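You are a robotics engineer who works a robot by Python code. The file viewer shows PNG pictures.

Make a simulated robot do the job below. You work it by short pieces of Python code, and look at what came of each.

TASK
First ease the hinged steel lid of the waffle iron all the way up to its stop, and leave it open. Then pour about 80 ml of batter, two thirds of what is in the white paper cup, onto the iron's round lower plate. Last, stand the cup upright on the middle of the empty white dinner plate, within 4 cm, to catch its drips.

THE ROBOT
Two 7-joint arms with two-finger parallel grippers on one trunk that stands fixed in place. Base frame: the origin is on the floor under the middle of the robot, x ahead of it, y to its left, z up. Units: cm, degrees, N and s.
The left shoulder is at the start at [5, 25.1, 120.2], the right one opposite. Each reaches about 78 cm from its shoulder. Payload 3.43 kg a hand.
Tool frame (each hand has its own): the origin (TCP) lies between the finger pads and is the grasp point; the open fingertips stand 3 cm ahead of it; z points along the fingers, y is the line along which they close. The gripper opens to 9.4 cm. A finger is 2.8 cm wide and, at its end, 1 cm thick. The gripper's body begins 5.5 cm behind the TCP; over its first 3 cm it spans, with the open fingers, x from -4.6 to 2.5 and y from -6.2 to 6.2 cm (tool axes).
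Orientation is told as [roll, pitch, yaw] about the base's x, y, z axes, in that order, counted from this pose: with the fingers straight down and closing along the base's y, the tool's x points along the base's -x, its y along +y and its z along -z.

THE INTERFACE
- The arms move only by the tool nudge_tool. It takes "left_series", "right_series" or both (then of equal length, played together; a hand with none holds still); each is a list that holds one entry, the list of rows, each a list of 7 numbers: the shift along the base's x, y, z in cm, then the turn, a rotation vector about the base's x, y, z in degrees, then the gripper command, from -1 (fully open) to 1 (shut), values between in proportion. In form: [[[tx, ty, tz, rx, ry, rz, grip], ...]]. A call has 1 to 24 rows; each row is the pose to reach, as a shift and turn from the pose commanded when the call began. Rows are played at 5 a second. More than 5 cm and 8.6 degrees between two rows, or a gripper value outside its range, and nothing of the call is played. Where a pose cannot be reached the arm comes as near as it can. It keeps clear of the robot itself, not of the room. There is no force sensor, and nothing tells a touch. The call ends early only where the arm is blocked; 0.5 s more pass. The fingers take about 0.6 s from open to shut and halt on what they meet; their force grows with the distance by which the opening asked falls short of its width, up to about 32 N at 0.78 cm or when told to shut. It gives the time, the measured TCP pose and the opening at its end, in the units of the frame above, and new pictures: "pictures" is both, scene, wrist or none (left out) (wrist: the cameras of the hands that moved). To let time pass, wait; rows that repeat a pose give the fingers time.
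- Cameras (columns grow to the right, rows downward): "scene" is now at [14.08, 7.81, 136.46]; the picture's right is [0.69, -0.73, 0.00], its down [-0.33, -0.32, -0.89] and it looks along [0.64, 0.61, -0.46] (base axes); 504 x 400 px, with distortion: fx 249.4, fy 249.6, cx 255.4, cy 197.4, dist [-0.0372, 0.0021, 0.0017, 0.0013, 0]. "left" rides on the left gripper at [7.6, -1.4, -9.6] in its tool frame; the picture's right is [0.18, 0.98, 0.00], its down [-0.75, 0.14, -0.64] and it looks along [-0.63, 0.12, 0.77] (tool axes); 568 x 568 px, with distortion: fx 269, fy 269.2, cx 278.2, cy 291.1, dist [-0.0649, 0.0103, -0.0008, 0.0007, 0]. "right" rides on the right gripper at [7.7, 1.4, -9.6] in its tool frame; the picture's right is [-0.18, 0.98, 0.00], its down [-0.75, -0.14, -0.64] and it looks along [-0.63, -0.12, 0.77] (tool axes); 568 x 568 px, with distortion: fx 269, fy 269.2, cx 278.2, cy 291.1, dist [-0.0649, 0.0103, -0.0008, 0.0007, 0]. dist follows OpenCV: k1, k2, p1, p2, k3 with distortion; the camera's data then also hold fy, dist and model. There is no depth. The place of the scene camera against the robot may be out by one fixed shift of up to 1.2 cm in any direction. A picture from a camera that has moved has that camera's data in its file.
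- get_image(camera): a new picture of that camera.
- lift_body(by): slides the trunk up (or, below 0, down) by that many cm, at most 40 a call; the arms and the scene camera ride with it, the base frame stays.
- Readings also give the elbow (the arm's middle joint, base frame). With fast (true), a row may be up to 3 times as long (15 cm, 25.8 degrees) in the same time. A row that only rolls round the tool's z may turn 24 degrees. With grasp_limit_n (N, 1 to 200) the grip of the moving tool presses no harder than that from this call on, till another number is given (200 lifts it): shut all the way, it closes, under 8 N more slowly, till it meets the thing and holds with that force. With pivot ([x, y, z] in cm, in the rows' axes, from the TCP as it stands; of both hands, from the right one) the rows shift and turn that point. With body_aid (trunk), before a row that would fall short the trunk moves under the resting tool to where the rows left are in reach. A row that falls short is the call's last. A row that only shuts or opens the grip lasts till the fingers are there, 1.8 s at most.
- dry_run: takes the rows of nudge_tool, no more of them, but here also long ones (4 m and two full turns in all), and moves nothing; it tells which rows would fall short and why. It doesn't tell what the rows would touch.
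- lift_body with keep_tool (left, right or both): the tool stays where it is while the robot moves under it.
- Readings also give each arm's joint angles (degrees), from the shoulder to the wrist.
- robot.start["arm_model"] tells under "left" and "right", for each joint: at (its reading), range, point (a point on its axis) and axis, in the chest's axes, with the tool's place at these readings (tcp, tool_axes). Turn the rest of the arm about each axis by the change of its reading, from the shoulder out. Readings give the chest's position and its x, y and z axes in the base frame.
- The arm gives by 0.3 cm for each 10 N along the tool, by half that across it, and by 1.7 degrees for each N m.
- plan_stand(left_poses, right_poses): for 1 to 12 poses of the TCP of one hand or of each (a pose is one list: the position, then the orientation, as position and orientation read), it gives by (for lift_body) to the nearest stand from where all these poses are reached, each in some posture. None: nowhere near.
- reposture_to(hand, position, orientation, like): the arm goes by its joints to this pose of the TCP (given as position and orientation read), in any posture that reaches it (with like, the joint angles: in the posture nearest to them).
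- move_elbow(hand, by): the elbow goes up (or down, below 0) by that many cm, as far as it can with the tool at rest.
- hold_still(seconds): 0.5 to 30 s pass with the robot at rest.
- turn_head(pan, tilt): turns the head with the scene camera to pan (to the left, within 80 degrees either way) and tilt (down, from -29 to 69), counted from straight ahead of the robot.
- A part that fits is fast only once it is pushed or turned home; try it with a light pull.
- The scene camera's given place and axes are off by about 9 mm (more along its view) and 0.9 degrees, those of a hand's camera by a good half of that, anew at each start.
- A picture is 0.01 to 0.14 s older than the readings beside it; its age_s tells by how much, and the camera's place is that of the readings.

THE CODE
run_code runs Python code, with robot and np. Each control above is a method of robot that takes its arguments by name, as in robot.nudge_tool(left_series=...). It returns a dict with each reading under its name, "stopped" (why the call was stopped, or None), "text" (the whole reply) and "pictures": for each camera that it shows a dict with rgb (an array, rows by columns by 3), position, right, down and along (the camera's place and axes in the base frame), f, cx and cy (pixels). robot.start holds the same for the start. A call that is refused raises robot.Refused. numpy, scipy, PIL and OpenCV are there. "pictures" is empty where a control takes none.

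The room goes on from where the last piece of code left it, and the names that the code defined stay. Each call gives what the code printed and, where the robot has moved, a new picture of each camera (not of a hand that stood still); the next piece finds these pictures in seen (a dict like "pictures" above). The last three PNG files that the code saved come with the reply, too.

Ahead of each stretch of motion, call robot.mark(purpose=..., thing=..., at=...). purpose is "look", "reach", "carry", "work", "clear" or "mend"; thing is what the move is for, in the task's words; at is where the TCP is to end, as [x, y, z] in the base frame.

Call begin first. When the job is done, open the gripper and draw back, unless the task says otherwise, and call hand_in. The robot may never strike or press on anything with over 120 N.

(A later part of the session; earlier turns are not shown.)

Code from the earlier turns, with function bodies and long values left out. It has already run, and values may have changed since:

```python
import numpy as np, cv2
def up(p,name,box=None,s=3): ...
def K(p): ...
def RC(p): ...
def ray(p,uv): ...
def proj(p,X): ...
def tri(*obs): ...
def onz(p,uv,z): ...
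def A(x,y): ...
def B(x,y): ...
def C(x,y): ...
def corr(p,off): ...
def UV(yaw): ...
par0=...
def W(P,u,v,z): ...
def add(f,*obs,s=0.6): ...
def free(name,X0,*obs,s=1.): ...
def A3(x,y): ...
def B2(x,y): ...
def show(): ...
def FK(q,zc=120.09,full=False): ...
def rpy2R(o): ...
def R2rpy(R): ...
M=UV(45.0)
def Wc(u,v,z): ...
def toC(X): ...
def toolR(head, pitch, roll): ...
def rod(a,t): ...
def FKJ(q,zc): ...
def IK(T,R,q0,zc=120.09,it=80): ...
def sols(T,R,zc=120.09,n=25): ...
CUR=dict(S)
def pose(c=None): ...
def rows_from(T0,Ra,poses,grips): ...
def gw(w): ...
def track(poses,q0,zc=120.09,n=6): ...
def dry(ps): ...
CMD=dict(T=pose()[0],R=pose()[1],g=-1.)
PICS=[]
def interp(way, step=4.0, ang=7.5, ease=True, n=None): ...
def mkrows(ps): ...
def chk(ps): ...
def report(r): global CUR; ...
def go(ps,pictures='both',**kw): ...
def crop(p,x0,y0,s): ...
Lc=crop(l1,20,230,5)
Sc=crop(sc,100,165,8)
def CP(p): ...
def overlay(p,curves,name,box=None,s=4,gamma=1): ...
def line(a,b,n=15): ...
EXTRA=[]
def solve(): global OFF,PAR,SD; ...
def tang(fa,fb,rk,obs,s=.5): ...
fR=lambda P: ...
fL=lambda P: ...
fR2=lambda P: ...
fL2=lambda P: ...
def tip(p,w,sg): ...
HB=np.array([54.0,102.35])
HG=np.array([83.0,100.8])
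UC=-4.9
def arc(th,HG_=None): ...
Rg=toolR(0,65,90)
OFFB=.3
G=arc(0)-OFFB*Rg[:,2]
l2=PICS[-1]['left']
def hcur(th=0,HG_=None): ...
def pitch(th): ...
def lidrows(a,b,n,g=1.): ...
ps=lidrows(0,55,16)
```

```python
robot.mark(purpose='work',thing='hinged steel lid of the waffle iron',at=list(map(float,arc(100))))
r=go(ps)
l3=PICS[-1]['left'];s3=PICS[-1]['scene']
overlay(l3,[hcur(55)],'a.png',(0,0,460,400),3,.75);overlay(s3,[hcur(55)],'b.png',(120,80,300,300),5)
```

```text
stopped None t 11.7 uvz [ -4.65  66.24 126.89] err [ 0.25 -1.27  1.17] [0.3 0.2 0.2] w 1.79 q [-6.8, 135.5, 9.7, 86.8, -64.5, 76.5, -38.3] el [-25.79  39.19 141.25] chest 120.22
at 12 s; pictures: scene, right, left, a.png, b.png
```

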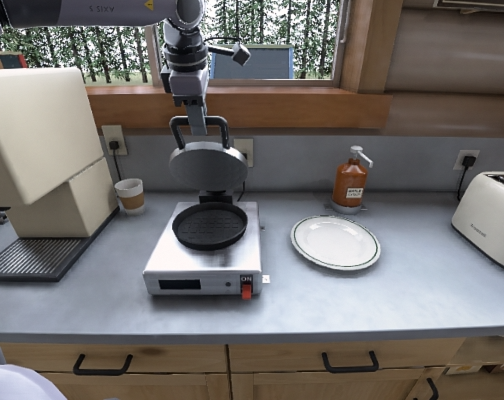

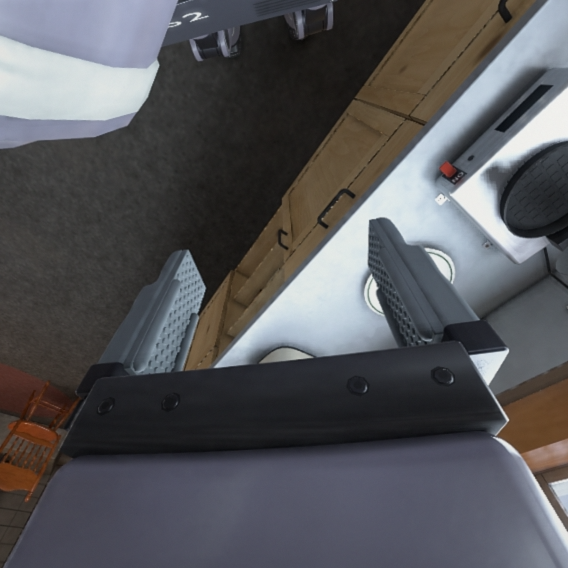

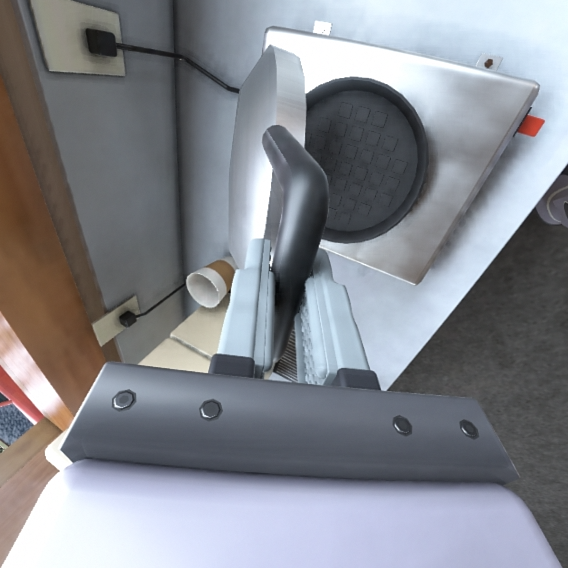

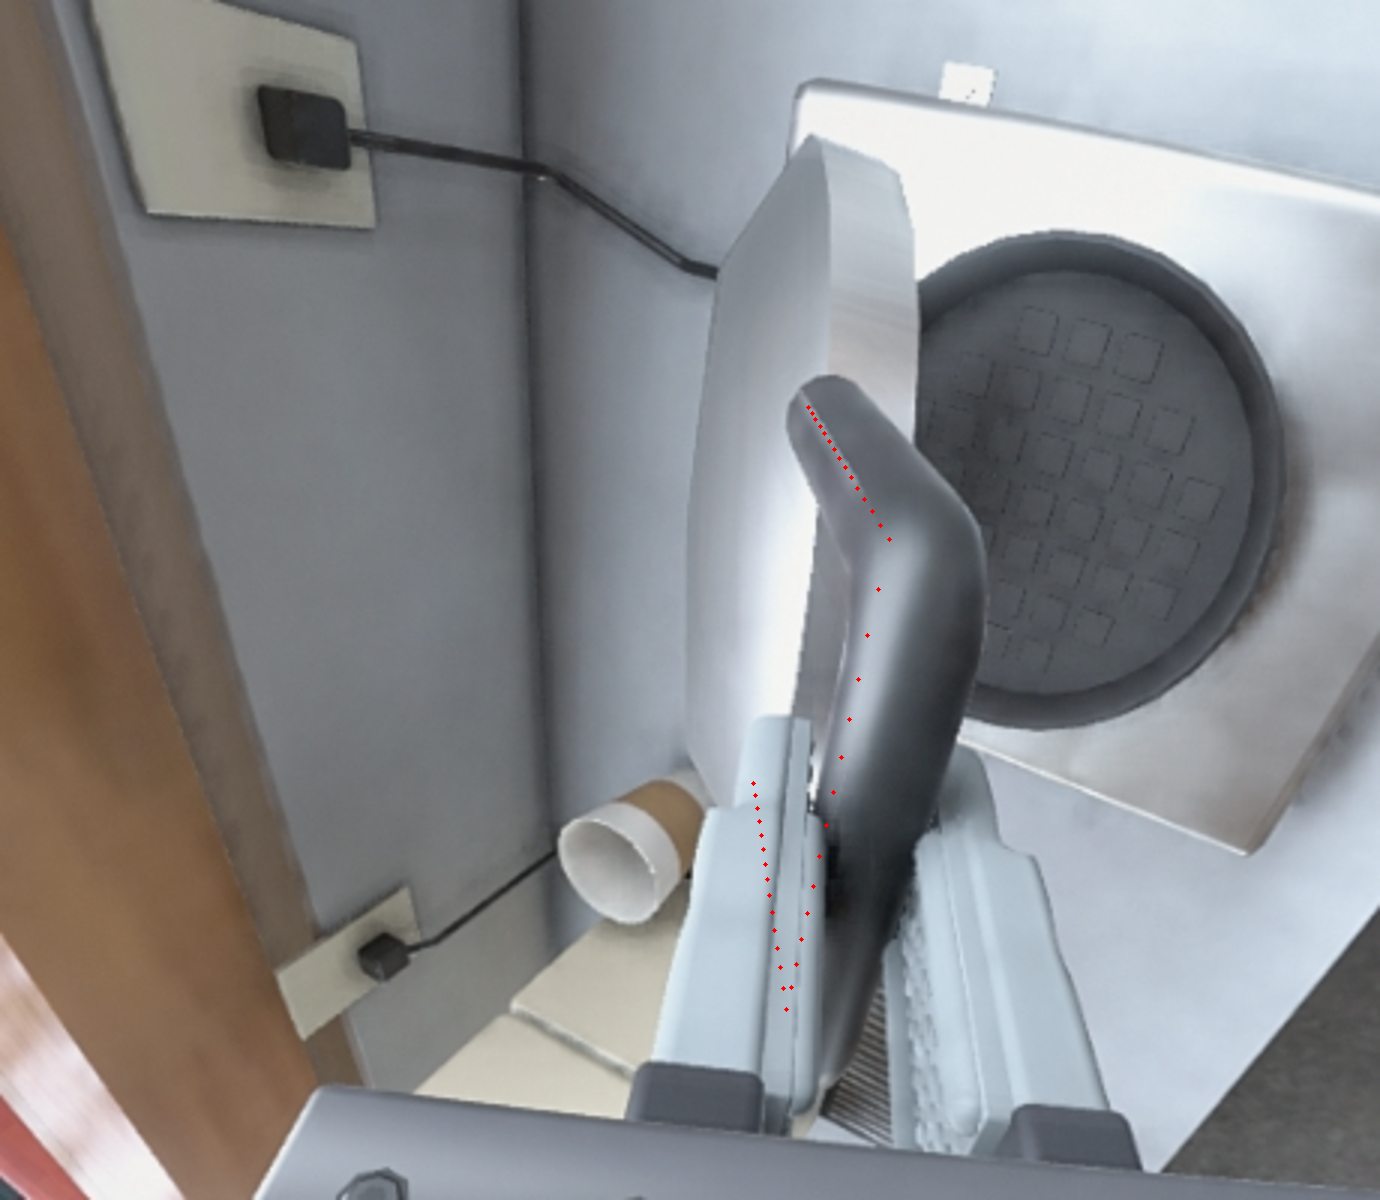

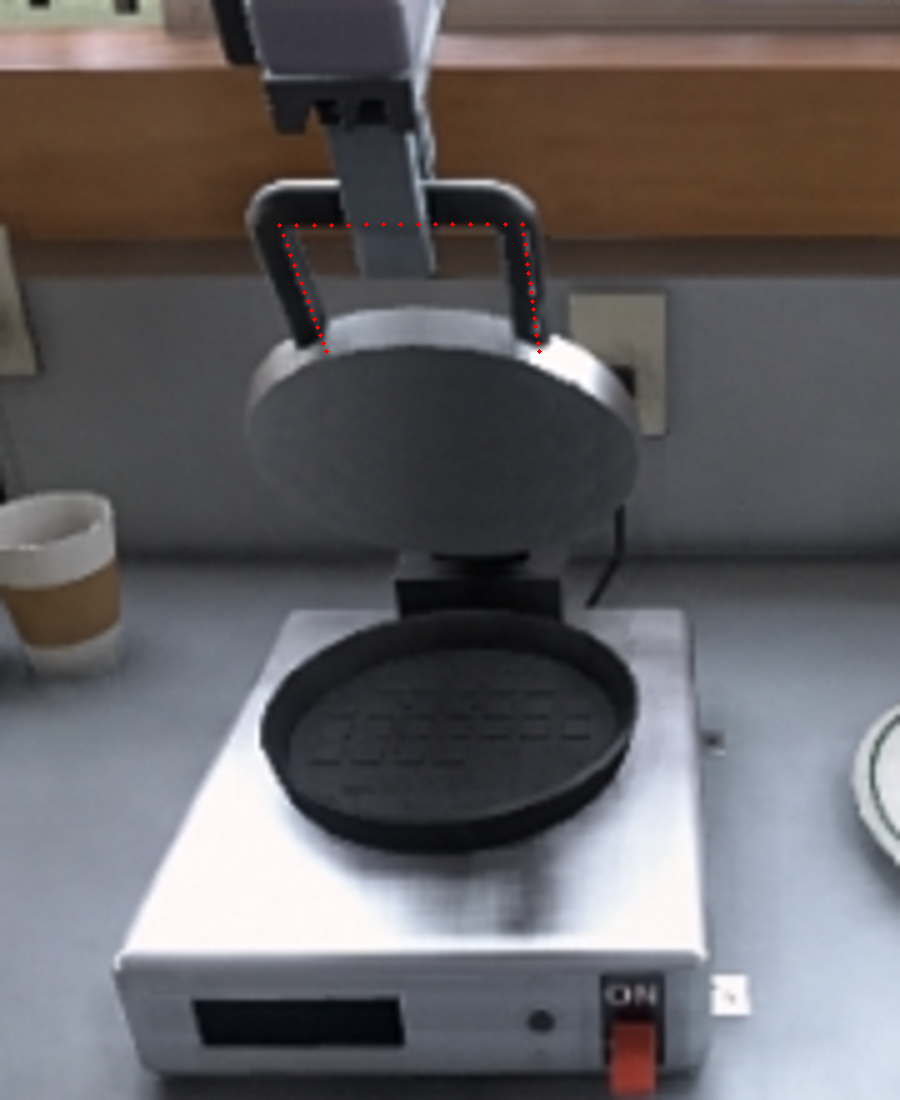

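```python
L2a=crop(l2,100,0,3);L2b=crop(l2,0,270,5);L3a=crop(l3,0,0,3);S3=crop(s3,120,80,5)
def lidpt(P,tk,u,v,z):
    th=np.radians(P[tk]);c,s=np.cos(th),np.sin(th);d=np.array([v-P['gv'],z-P['gz']])
    return W(P,u,P['gv']+c*d[0]+s*d[1],P['gz']-s*d[0]+c*d[1])
def hf(tk):
    return (lambda P:lidpt(P,tk,P['uc']+P['hb'],P['hv'],P['hz']),lambda P:lidpt(P,tk,P['uc']-P['hb'],P['hv'],P['hz']),
            lambda P:lidpt(P,tk,P['uc']+P['hb'],P['hv2'],P['hz']),lambda P:lidpt(P,tk,P['uc']-P['hb'],P['hv2'],P['hz']))
par0.update(gv=83,gz=103,t3=55)
tang(fR,fL,'hr',[L2a(546,680),L2a(528,780),L2a(672,690),L2a(632,820),L2a(568,1020)],s=1)
tang(fR,fR2,'hr',[L2a(150,352),L2a(330,403),L2a(520,462),L2a(130,472),L2a(300,536),L2a(490,602)],s=1)
tang(fL,fL2,'hr',[L2a(260,898),L2a(360,950),L2a(200,948),L2a(340,1026)],s=1)
a,b,c,d=hf('t3')
tang(a,b,'hr',[L3a(849,610),L3a(832,750),L3a(980,650),L3a(952,750),L3a(858,1040)],s=1)
tang(a,c,'hr',[L3a(797,452),L3a(832,528),L3a(877,408),L3a(940,480)],s=1)
tang(a,b,'hr',[S3(310,181),S3(470,181),S3(310,226),S3(470,226)])
tang(a,c,'hr',[S3(505,260),S3(541,260),S3(512,320),S3(546,320)])
tang(b,d,'hr',[S3(262,260),S3(297,260),S3(285,320),S3(318,320)])
cupf=lambda P:np.array([P['cupx'],P['cupy'],P['cupz']])
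add(cupf,L2b(208,343),L3a(610,871),s=.8)
add(lambda P:W(P,P['uc']-P['hw'],P['vf'],P['zt']),L3a(1250,855),s=1.5)
add(lambda P:W(P,P['uc']+P['hw'],P['vb'],P['zt']),L3a(803,85),s=2)
add(lambda P:W(P,P['tu'],P['tv2'],P['zc']+.2),L3a(967,84),s=1.5)
add(lambda P:W(P,P['tu'],P['tv1'],P['zc']+.2),(l3,(488.5,62.5)),s=1.5)
add(lambda P:W(P,P['lu'],P['vf']-.4,P['lz']),L2a(752,453),s=1)
add(lambda P:np.array([P['cm3x'],P['cm3y'],P['cm3z']]),L3a(510,1008),s=1)
free('ol1',[70,70,110],A3(702,411),L3a(146,213),s=.8)
free('ol2',[70,70,100],A3(704,497),L3a(374,229),s=.8)
free('ol3',[70,70,100],A3(758,498),L3a(356,42),s=.8)
free('ol4',[40,90,110],A3(360,372),L3a(276,970),s=.8)
r=solve();show();print({k:round(float(SD[k]),2) for k in['uc','hv','hz','gv','gz','t3','zc','cupx','cupy','cupz']});print(r.fun.round(1)[-130:])
for n in['cup','pl','cm1','cm2','cm3','lab','ol1','ol2','ol3','ol4']: print(n,M@np.array([PAR[n+c] for c in 'xyz']))
for p,X in((l2,(fR(PAR)+fL(PAR))/2),(l3,(a(PAR)+b(PAR))/2)): print(toC(X),p['R'].T@(X-p['T']))
```

```text
{'yaw': 44.84, 'uc': -5.05, 'hw': 12.4, 'vf': 54.9, 'vb': 84.62, 'zt': 97.72, 'lu': 0.41, 'lz': 94.27, 'd1': -14.48, 'd2': -5.64, 'dz1': 95.55, 'dz2': 92.87, 'hb': 4.98, 'hv': 54.04, 'hz': 102.13, 'hv2': 62.46, 'hz2': 102.44, 'zc': 90.14, 'tu': 9.07, 'tv1': 59.59, 'tv2': 80.64, 'cupx': 39.76, 'cupy': 88.91, 'cupz': 101.32, 'plx': 72.05, 'ply': 30.07, 'plz': 91.21, 'cm1x': 12.93, 'cm1y': 70.1, 'cm1z': 92.54, 'cm2x': 23.26, 'cm2y': 80.74, 'cm2z': 93.12, 'labx': 90.32, 'laby': 33.99, 'labz': 98.9, 'sw': 2.83, 'sv': 84.28, 'sz': 103.03, 'ew': 4.85, 'ev1': 81.46, 'ev2': 85.12, 'ez': 101.76, 'cm3x': 36.01, 'cm3y': 94.5, 'cm3z': 110.32, 'hr': 0.84, 'fx': 1.26, 'fz': 3.04, 'fy': 0.16, 'gv': 83.26, 'gz': 102.34, 't3': 55.8, 'ol1x': 74.0, 'ol1y': 74.39, 'ol1z': 112.64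, 'ol2x': 74.38, 'ol2y': 74.96, 'ol2z': 101.45, 'ol3x': 79.25, 'ol3y': 69.99, 'ol3z': 101.29, 'ol4x': 46.37, 'ol4y': 103.0, 'ol4z': 117.36}
{'scene': array([ 1.02, -0.33,  1.04,  1.45,  0.05,  0.22]), 'left': array([-0.18, -0.66, -0.05, -0.11,  0.7 , -0.2 ]), 'right': array([-0.  , -0.02, -0.17, -0.05,  0.14,  0.07])}
{'uc': 0.16, 'hv': 0.06, 'hz': 0.19, 'gv': 0.25, 'gz': 0.27, 't3': 0.61, 'zc': 0.29, 'cupx': 0.15, 'cupy': 0.31, 'cupz': 0.24}
[-0.3 -0.1  1.6  0.7  0.3  0.1 -0.3  0.3  0.5 -0.7  0.6 -0.  -0.4  0.2  0.8  0.7  0.5  0.3 -0.1  0.7 -0.   0.6 -0.7 -0.1  0.4 -0.5 -0.6 -0.   0.
 -0.1 -0.3 -0.   0.  -0.1  0.1 -0.  -0.   0.   0.3  0.5 -0.2  0.3  0.5 -0.3 -0.9  0.5 -1.1 -0.2 -0.5 -0.  -0.3  1.   0.1 -2.7 -0.5  1.1  0.4 -1.5
  0.6  1.5  0.2  0.   0.1  1.3  1.1  0.8  0.7 -0.1  0.7 -1.5 -0.  -0.4 -0.2  0.1 -0.9 -0.5  0.1  0.5  0.5  0.9  0.6 -0.2  1.1  0.4 -0.8 -1.2 -0.9
 -0.2  1.6 -1.5 -0.4  0.5 -0.3  0.7 -0.2  0.1  0.5  0.5 -0.  -0.2  0.3 -1.7 -0.1 -0.7 -1.  -0.4 -2.6  0.  -3.   1.3 -0.4  0.9  2.6  0.1  0.4 -0.6
 -2.2 -0.1 -0.4  2.3 -0.7 -0.  -0.1 -0.4 -0.2  0.5  0.2  0.2  0.4  1.1]
cup [-34.75  90.99 101.32]
pl [29.68 72.21 91.21]
cm1 [-40.42  58.71  92.54]
cm2 [-40.64  73.54  93.12]
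cm3 [-41.36  92.28 110.32]
lab [39.83 87.9  98.9 ]
ol1 [ -0.28 104.93 112.64]
ol2 [ -0.41 105.59 101.45]
ol3 [  6.55 105.53 101.29]
ol4 [-40.04 105.62 117.36]
[ -4.91  54.06 102.13] [-0.15 -0.06  0.57]
[ -4.87  66.68 126.39] [-0.22 -0.18  0.64]
at 12 s; pictures: none, as the robot has not moved
```

```python
HB=np.array([54.0,102.15]);HG=np.array([83.2,102.35]);OFFB=.6
ps=lidrows(55.5,88,11)
if chk(ps):
    r=go(ps)
    l4=PICS[-1]['left'];s4=PICS[-1]['scene']
    overlay(l4,[hcur(88)],'a.png',(100,0,560,400),3,.75);overlay(s4,[hcur(88)],'b.png',(120,60,300,300),5)
```

```text
11 every row is in reach
stopped None t 14.3 uvz [ -4.73  81.3  131.92] err [ 0.17 -0.27 -0.03] [-0.  -0.  -0.4] w 1.78 q [-28.4, 138.4, 18.3, 53.9, -70.9, 62.9, -53.1] el [-19.04  43.72 139.4 ] chest 120.16
at 14 s; pictures: scene, right, left, a.png, b.png
```

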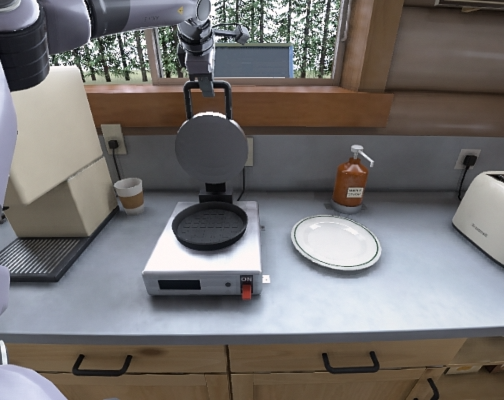

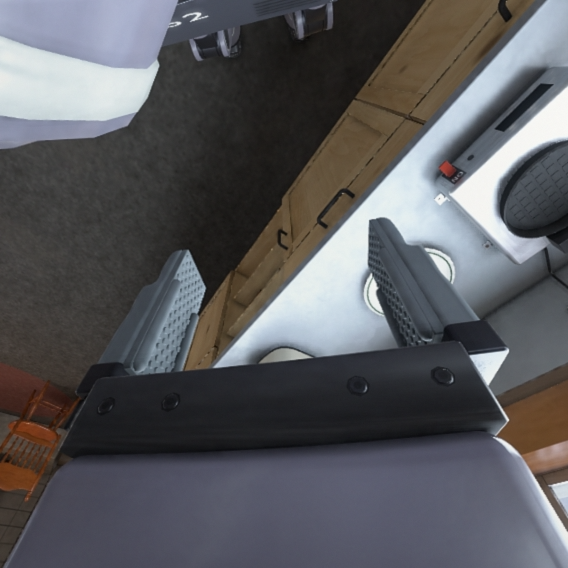

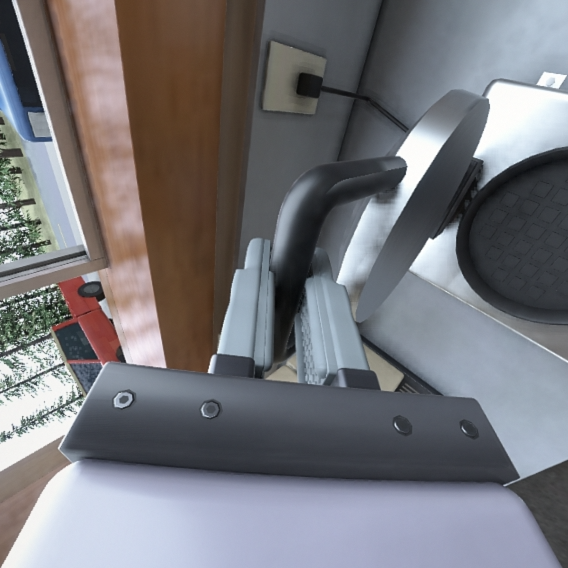

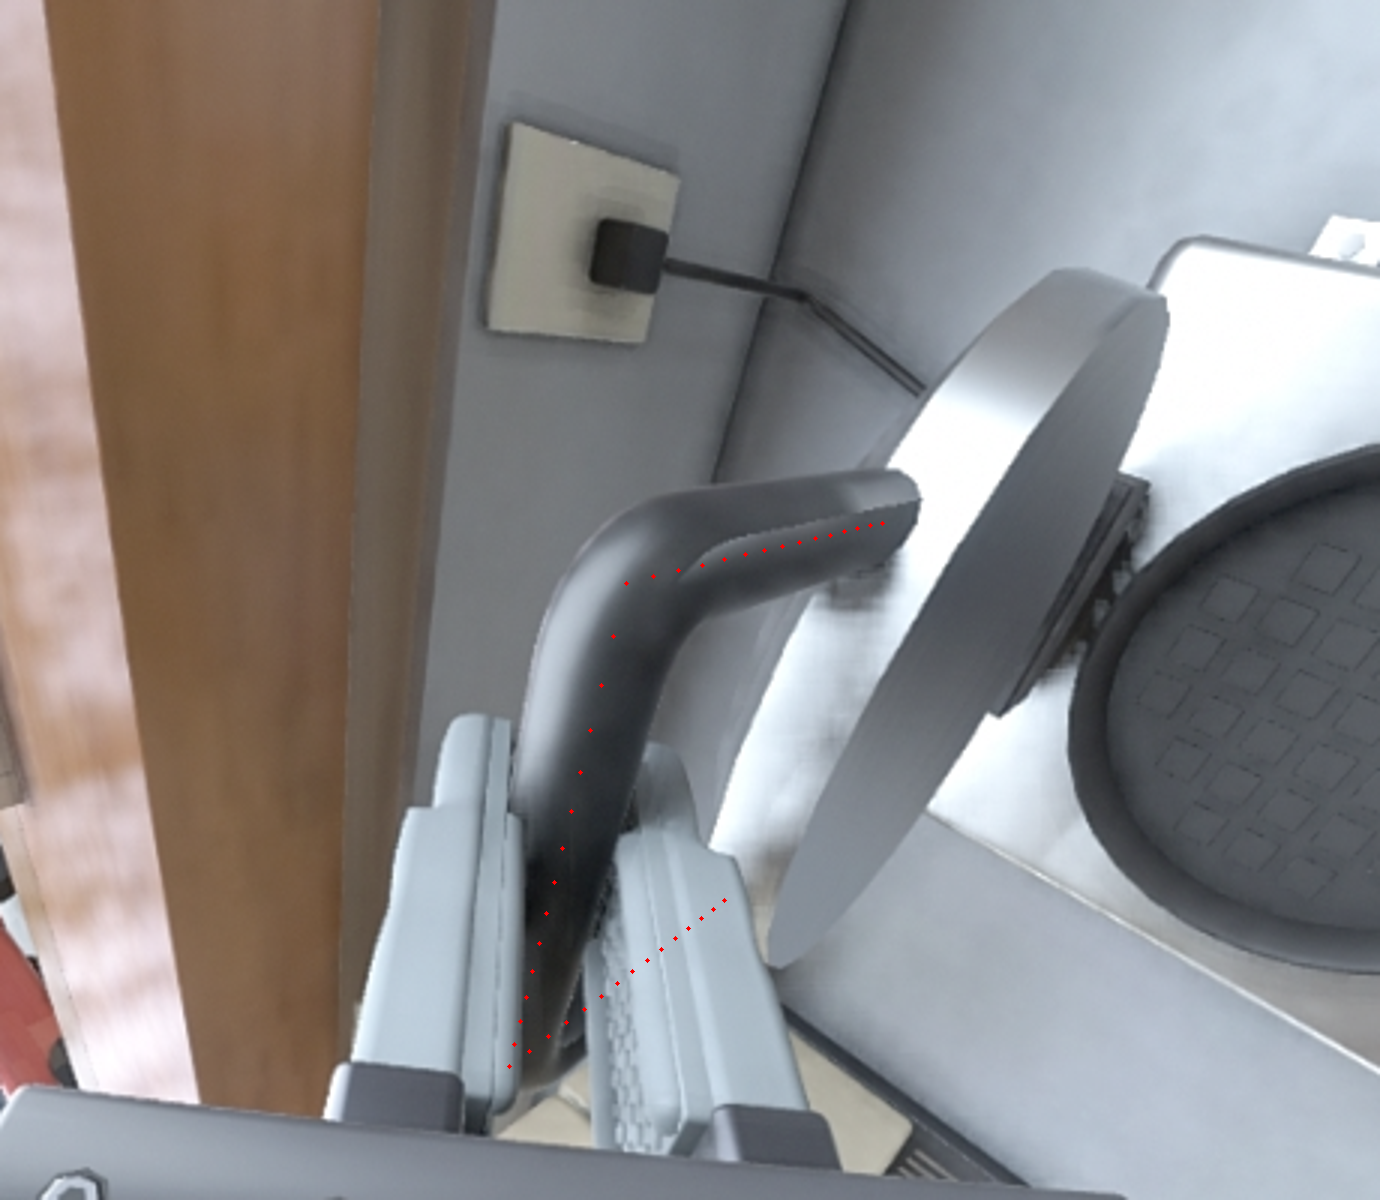

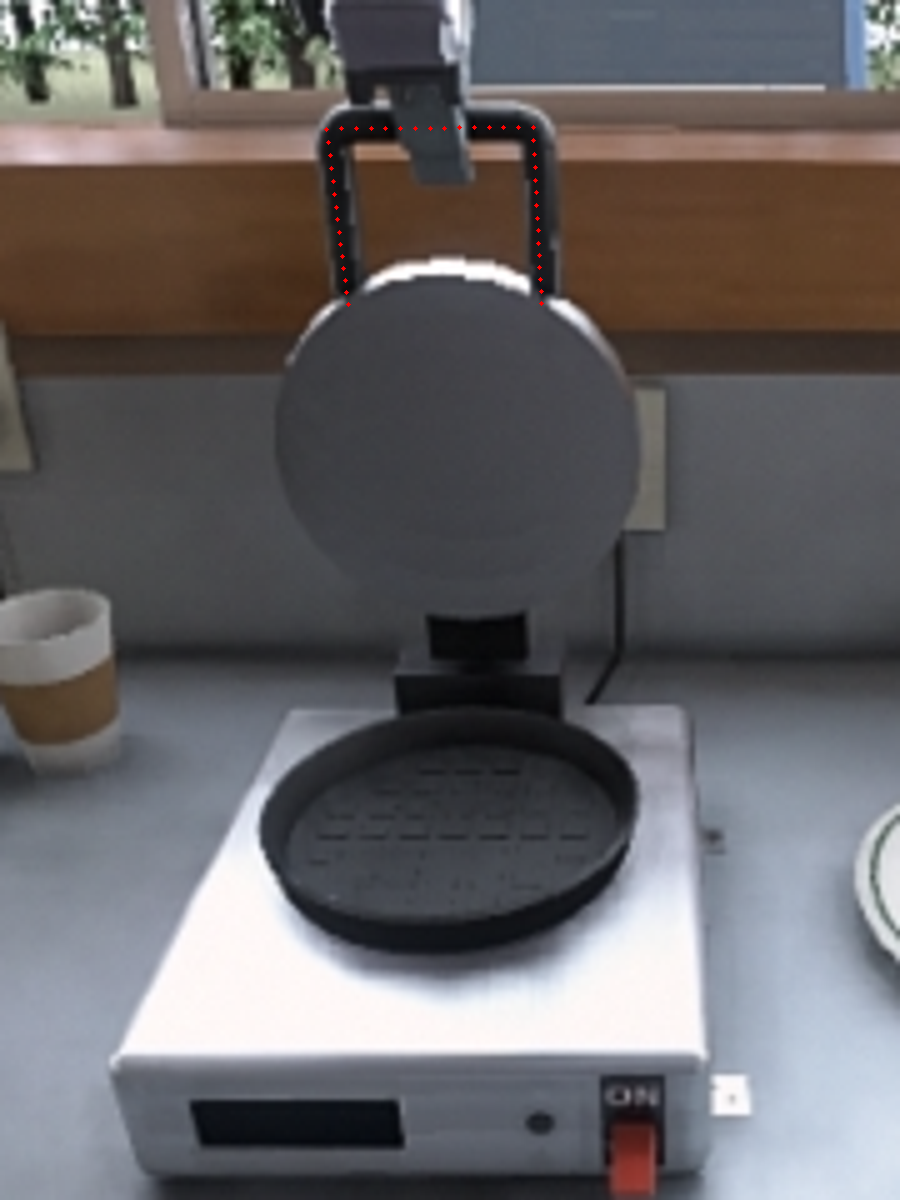

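```python
def lag(th):
    T,R=pose();e=toC(T-CMD['T']);t=np.radians(th)
    return -(e[1]*np.sin(t)+e[2]*np.cos(t)),(-e[1]*np.cos(t)+e[2]*np.sin(t))
TH=88
for nx,n in((96,5),(99,3),(102,3),(105,3),(108,3)):
    ps=lidrows(TH,nx,n)
    r=go(ps,pictures='wrist');TH=nx
    lg=lag(TH);print(TH,np.round(lg,2))
    if lg[0]>.55 or r['stopped'] or 'short' in r['text']: break
l5=PICS[-1]['left']
overlay(l5,[hcur(TH)],'a.png',(100,0,560,400),3,.75)
```

```text
stopped None t 15.5 uvz [ -4.86  85.2  131.93] err [ 0.04 -0.39  0.14] [-0.3  0.2 -0.6] w 1.79 q [-35.3, 138.9, 19.3, 46.4, -72.0, 55.0, -55.0] el [-17.52  45.43 137.56] chest 120.22
96 [0.4 0.1]
stopped None t 17.0 uvz [ -4.85  85.23 131.94] err [ 0.05 -1.85  0.37] [-1.5   0.4  -0.09] w 1.88 q [-36.2, 139.0, 18.7, 46.4, -72.7, 53.1, -53.8] el [-16.91  45.25 137.39] chest 120.22
99 [1.88 0.07]
at 17 s; pictures: scene, right, left, a.png
```

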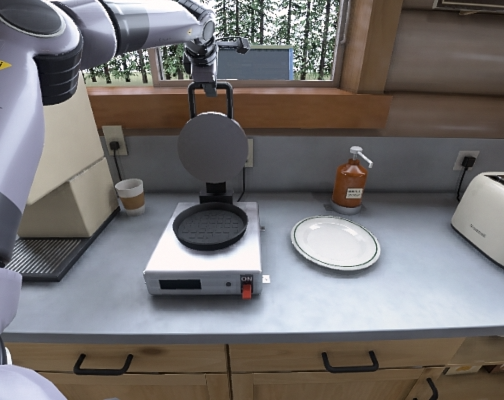

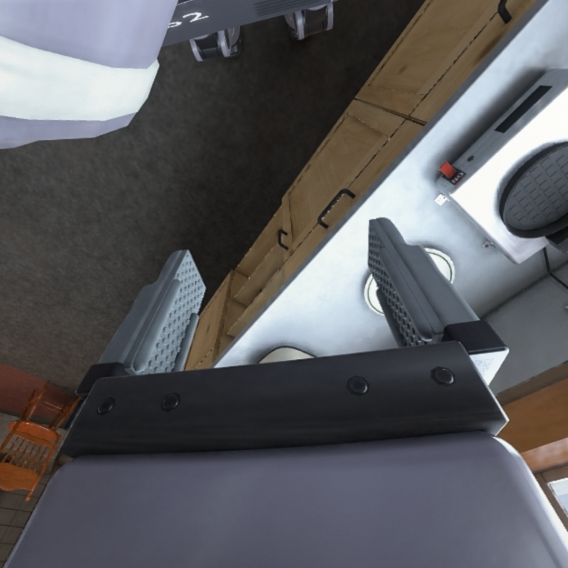

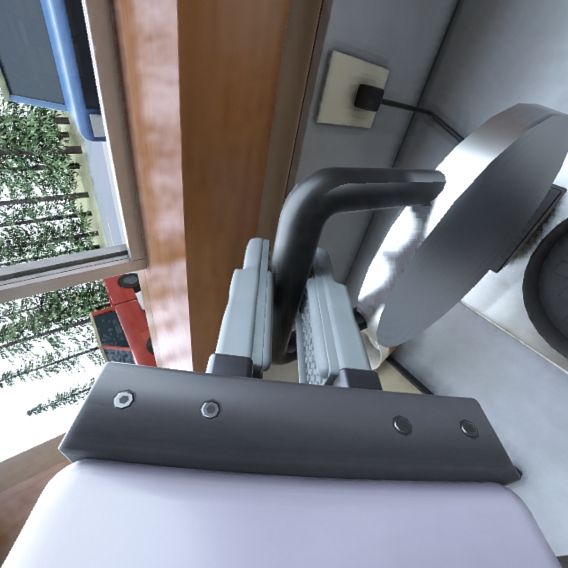

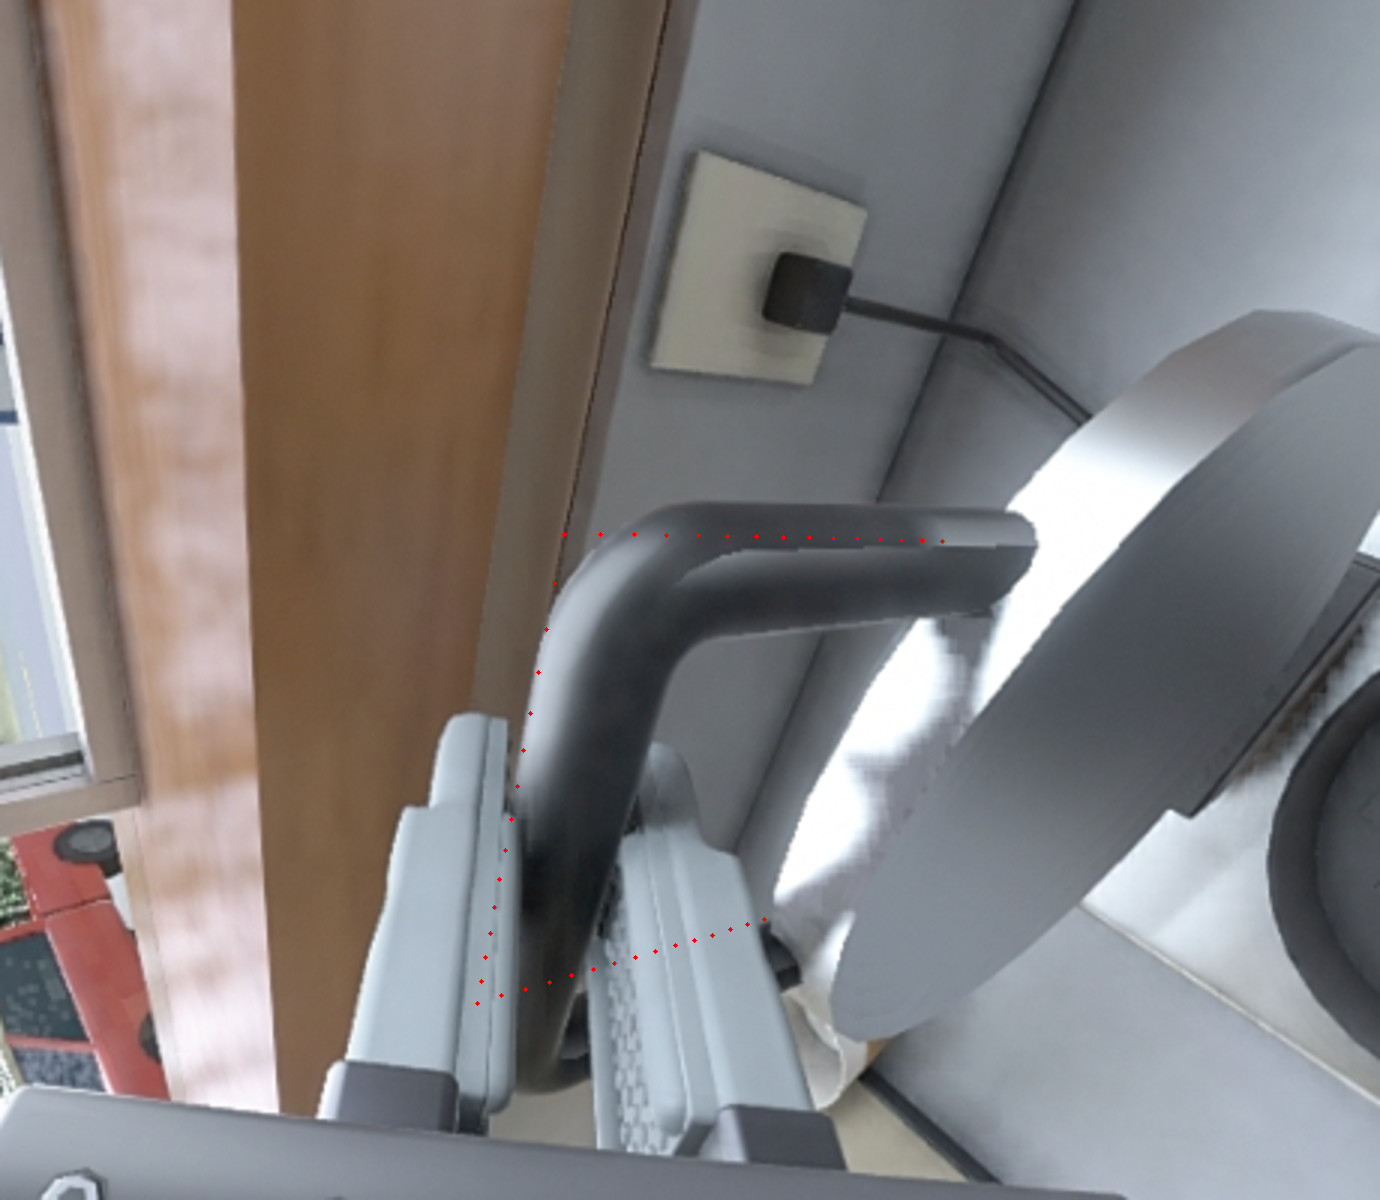

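```python
def cone_pts(P): return None
# cup: rim points and side silhouettes
par0.update(rt=3.9,rb=2.8,cz0=90.2)
def rimobs(obs,rk='rt',zk='cupz',ck=('cupx','cupy'),s=.6):
    for p,uv in obs:
        def f(P,cp,p=p,uv=uv):
            q=cp(p);a=np.linspace(0,2*np.pi,181)
            X=np.c_[P[ck[0]]+P[rk]*np.cos(a),P[ck[1]]+P[rk]*np.sin(a),np.full_like(a,P[zk])]
            c=proj(q,X);e=c[1:]-c[:-1];t=np.clip(((np.array(uv)-c[:-1])*e).sum(1)/(e*e).sum(1),0,1)
            dd=np.array(uv)-c[:-1]-e*t[:,None];i=np.argmin((dd*dd).sum(1))
            return (e[i,0]*dd[i,1]-e[i,1]*dd[i,0])/np.linalg.norm(e[i])/s
        EXTRA.append(f)
rimobs([Lc(151,302),Lc(190,392),Lc(260,453),Lc(320,476),Lc(347,450),Lc(288,343),Lc(200,284),
        L2b(108,248),L2b(170,350),L2b(298,451),L2b(240,331),L2b(150,254),
        L3a(558,848),L3a(578,897),L3a(632,924),L3a(661,885),L3a(640,842),L3a(590,819),
        B(1266,630),B(1305,659),B(1390,628),B(1433,565),B(1400,529),B(1320,556),
        Sc(108,165),Sc(170,113),Sc(260,99),Sc(337,128),Sc(290,172),Sc(190,192)])
rimobs([Lc(470,168),Lc(515,205),Lc(538,262),Sc(225,400),Sc(280,404),Sc(345,372),B(1175,510),B(1205,472),B(1250,455)],'rb','zc',s=1)
par0.update(ox=71.0,oy=0,pr=9.5,pz=100,px_=Wc(-4.9,70.5,0)[0],py_=Wc(-4.9,70.5,0)[1]);par0.pop('ox');par0.pop('oy');par0.pop('cz0')
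L4a=crop(l4,100,0,3);S4=crop(s4,120,60,5)
rimobs([L3a(1060,231),L3a(1200,281),L3a(1283,480),L3a(1220,640),L3a(1040,729),L3a(940,264),L4a(1067,730),L4a(1130,580),L4a(1250,495),L4a(1150,895),L4a(1340,969),S4(260,825),S4(638,797),S4(480,708),S4(350,735),S4(580,728)],'pr','pz',('px_','py_'),s=1)
par0.update(dr=11,dz=92.5);
rimobs([A(804,455),A(860,395),A(950,379),A(1080,411),A(1167,515),A(1120,584),A(1030,601),A(880,558),B(54,755),B(110,664),B(215,635),B(350,680),B(400,775),B(350,857),B(240,892),B(110,850)],'dr','dz',('plx','ply'),s=.7)
r=solve();show();print(r.fun.round(1)[-95:])
for n in['cup','pl','cm1','cm2','cm3']: print(n,M@np.array([PAR[n+c] for c in 'xyz']))
print('lower plate',toC([PAR['px_'],PAR['py_'],PAR['pz']]))
# coffee machine side: base edge and body corners
for nm,o in(('base back',(Sc(150,322),)),):pass
c_=lambda o:(CP(o[0]),o[1])
print('upper front corner',toC(onz(*c_(A3(80,612)),110.3)),'joint',toC(onz(*c_(A3(203,542)),110.3)))
for o in(Lc(480,335),Lc(600,382),Lc(725,435),L2b(560,285),L2b(720,390),L2b(900,490),A3(340,655),A3(250,755),A3(175,843)): print(toC(onz(*c_(o),PAR['zc'])))
```

```text
{'yaw': 44.95, 'uc': -4.96, 'hw': 12.4, 'vf': 54.93, 'vb': 84.65, 'zt': 97.68, 'lu': 0.5, 'lz': 94.24, 'd1': -14.38, 'd2': -5.54, 'dz1': 95.52, 'dz2': 92.83, 'hb': 4.98, 'hv': 54.07, 'hz': 102.1, 'hv2': 62.48, 'hz2': 102.41, 'zc': 90.22, 'tu': 9.18, 'tv1': 59.56, 'tv2': 80.57, 'cupx': 39.63, 'cupy': 88.86, 'cupz': 101.39, 'plx': 72.19, 'ply': 30.49, 'plz': 91.03, 'cm1x': 12.88, 'cm1y': 70.06, 'cm1z': 92.49, 'cm2x': 23.21, 'cm2y': 80.85, 'cm2z': 92.94, 'labx': 90.36, 'laby': 34.11, 'labz': 98.88, 'sw': 2.83, 'sv': 84.27, 'sz': 103.01, 'ew': 4.84, 'ev1': 81.45, 'ev2': 85.1, 'ez': 101.74, 'cm3x': 35.92, 'cm3y': 94.52, 'cm3z': 110.26, 'hr': 0.84, 'fx': 1.28, 'fz': 3.04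, 'fy': 0.15, 'gv': 83.2, 'gz': 102.35, 't3': 55.98, 'ol1x': 74.09, 'ol1y': 74.62, 'ol1z': 112.49, 'ol2x': 74.43, 'ol2y': 75.15, 'ol2z': 101.29, 'ol3x': 79.31, 'ol3y': 70.15, 'ol3z': 101.15, 'ol4x': 46.28, 'ol4y': 103.19, 'ol4z': 117.25, 'rt': 4.36, 'rb': 2.72, 'pr': 9.68, 'pz': 100.15, 'px_': 46.5, 'py_': 53.44, 'dr': 12.36, 'dz': 92.2}
{'scene': array([ 1.07, -0.42,  1.1 ,  1.54,  0.14,  0.33]), 'left': array([-0.19, -0.7 , -0.01, -0.07,  0.64, -0.12]), 'right': array([ 0.01, -0.02, -0.12, -0.01,  0.1 ,  0.13])}
[-2.7  0.  -3.  -0.7  1.   0.3 -0.5  0.4  2.   0.6 -0.3  0.8  0.4  0.1 -1.3  0.8  1.9 -0.2  0.6  2.  -0.7 -0.9 -0.7  0.1 -0.9 -0.7 -1.1 -0.1  1.1
  0.5  0.2  0.6 -0.1 -0.1 -0.5 -0.3 -0.2 -0.5 -0.4  0.3  0.   1.1  0.1  0.4  0.1 -0.4 -0.   0.8  0.6  0.2 -2.2  0.  -0.   0.1 -0.4 -0.1 -0.4 -0.3
  0.7 -0.7  0.1  0.9 -0.2 -0.   0.1 -0.1 -0.  -0.1 -0.  -0.3  0.3 -0.2  0.3 -0.7  1.3 -0.5  1.   2.8  0.3  0.6 -0.6 -2.3 -0.  -0.2  2.1 -0.4  0.
 -0.1 -0.3 -0.   0.3  0.4  0.3  0.4  1. ]
cup [-34.81  90.86 101.39]
pl [29.49 72.6  91.03]
cm1 [-40.43  58.65  92.49]
cm2 [-40.76  73.58  92.94]
cm3 [-41.44  92.23 110.26]
lower plate [ -4.91  70.67 100.15]
upper front corner [-42.3   62.04 110.3 ] joint [-40.79  73.71 110.3 ]
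[-42.14  93.1   90.22]
[-41.67  86.3   90.22]
[-41.51  79.7   90.22]
[-41.77  90.37  90.22]
[-42.4   81.9   90.22]
[-41.92  73.03  90.22]
[-40.76  86.87  90.22]
[-41.28  70.1   90.22]
[-41.33  59.43  90.22]
at 17 s; pictures: none, as the robot has not moved
```

```python
CUP=np.array([PAR['cupx'],PAR['cupy'],0.]);ZC=90.2
Rrel=toolR(0,pitch(95.6),90);Trel=arc(95.6)-OFFB*Rrel[:,2]
def cupgrasp(head=17,pt=20,zg=95.8,ahead=.5):
    R=toolR(head,pt,0);h=toolR(head,0,0)[:,2]
    return CUP+[0,0,zg]-ahead*R[:,2],R
Gc,Rc=cupgrasp()
way=[(Trel-6*Rrel[:,2],Rrel,0),(Wc(-17,73,121),toolR(9,30,50),0),(Gc-14*Rc[:,2],Rc,0),(Gc-7*Rc[:,2],Rc,0),(Gc,Rc,0)]
chk(way)
for zc in(120.1,112,106):
    print(zc);q=track([(a,b) for a,b,c in way],CUR['left_joint angles'],zc)
print(robot.plan_stand(left_poses=[[*map(float,Gc),*map(float,R2rpy(Rc))]]))
```

```text
5 left hand would fall short: row 3, 4, 5 (row 3: joint 5 at its end (1 is at the shoulder); short by 6.8 cm and 15.0 degrees; another posture of the arm reaches the last pose; with body_aid the robot looks for a place from which the rows are in reach)
120.1
[-23. 140.  16.  58. -75.  60. -49.] 0.0 [-20.  42. 141.]
[  16.  128.  -26.  110. -121.   52.   38.] 0.0 [-33.  36. 138.]
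[  50.  102.  -80.   92. -163.   47.  105.] 2.31 [-37.  40. 125.]
[ -17.   94.  -18.   69. -163.   34.  109.] 1.83 [-34.  44. 121.]
[  63.   73. -102.   33. -163.   16.  109.] 0.75 [-27.  48. 115.]
112
[-34. 146.  33.  28. -75.  73. -66.] 0.01 [-14.  43. 132.]
[  24.  113.   -8.  102. -118.   73.   14.] 0.01 [-36.  39. 123.]
[  57.  109.  -77.   98. -163.   48.   99.] 0.0 [-39.  37. 117.]
[  56.   98.  -77.   77. -162.   38.   95.] 0.0 [-36.  41. 114.]
[  57.   83.  -75.   48. -156.   25.   82.] 0.0 [-32.  45. 110.]
106
[ -44.  146.   98.   19. -131.   83.  -74.] 2.44 [-13.  44. 125.]
[ -55.   98.  101.   93. -135.   98.   -7.] 0.0 [-31.  45. 110.]
[ -65.   70.   76.   99. -155.   59.   63.] 0.0 [-40.  36. 102.]
[ -65.   79.   69.   79. -154.   46.   65.] 0.0 [-37.  40. 104.]
[ -65.   94.   53.   52. -145.   28.   71.] 0.0 [-32.  45. 107.]
{'stopped': None, 'text': 'by: -20.0', 'by': -20.0, 'pictures': {}}
at 20 s; pictures: scene
```

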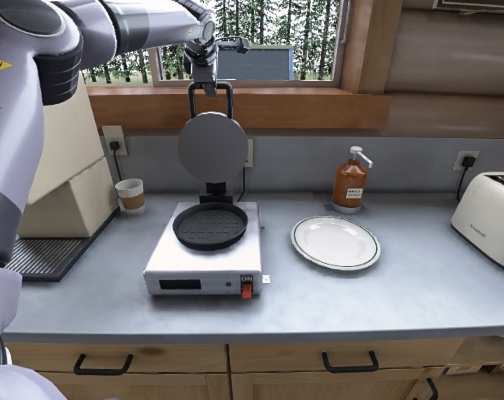

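```python
Tb=Trel-6.5*Rrel[:,2]
robot.mark(purpose='clear',thing='hinged steel lid of the waffle iron',at=list(map(float,Tb)))
ps=[(Trel,Rrel,1.),(Trel,Rrel,1.),(Trel,Rrel,gw(4.8))]+[(Trel-d*Rrel[:,2],Rrel,gw(4.8)) for d in(.7,2.7,5,6.5)]
r=go(ps)
l6=PICS[-1]['left'];s6=PICS[-1]['scene']
overlay(l6,[hcur(95)],'a.png',(100,0,560,400),3,.75)
```

```text
stopped None t 22.8 uvz [ -4.8   80.24 135.78] err [ 0.1  -0.09 -0.11] [ 0.16 -0.3  -0.2 ] w 4.83 q [-22.8, 137.9, 19.6, 59.0, -78.9, 61.9, -48.1] el [-20.53  42.53 140.01] chest 119.98
at 23 s; pictures: scene, right, left, a.png
```

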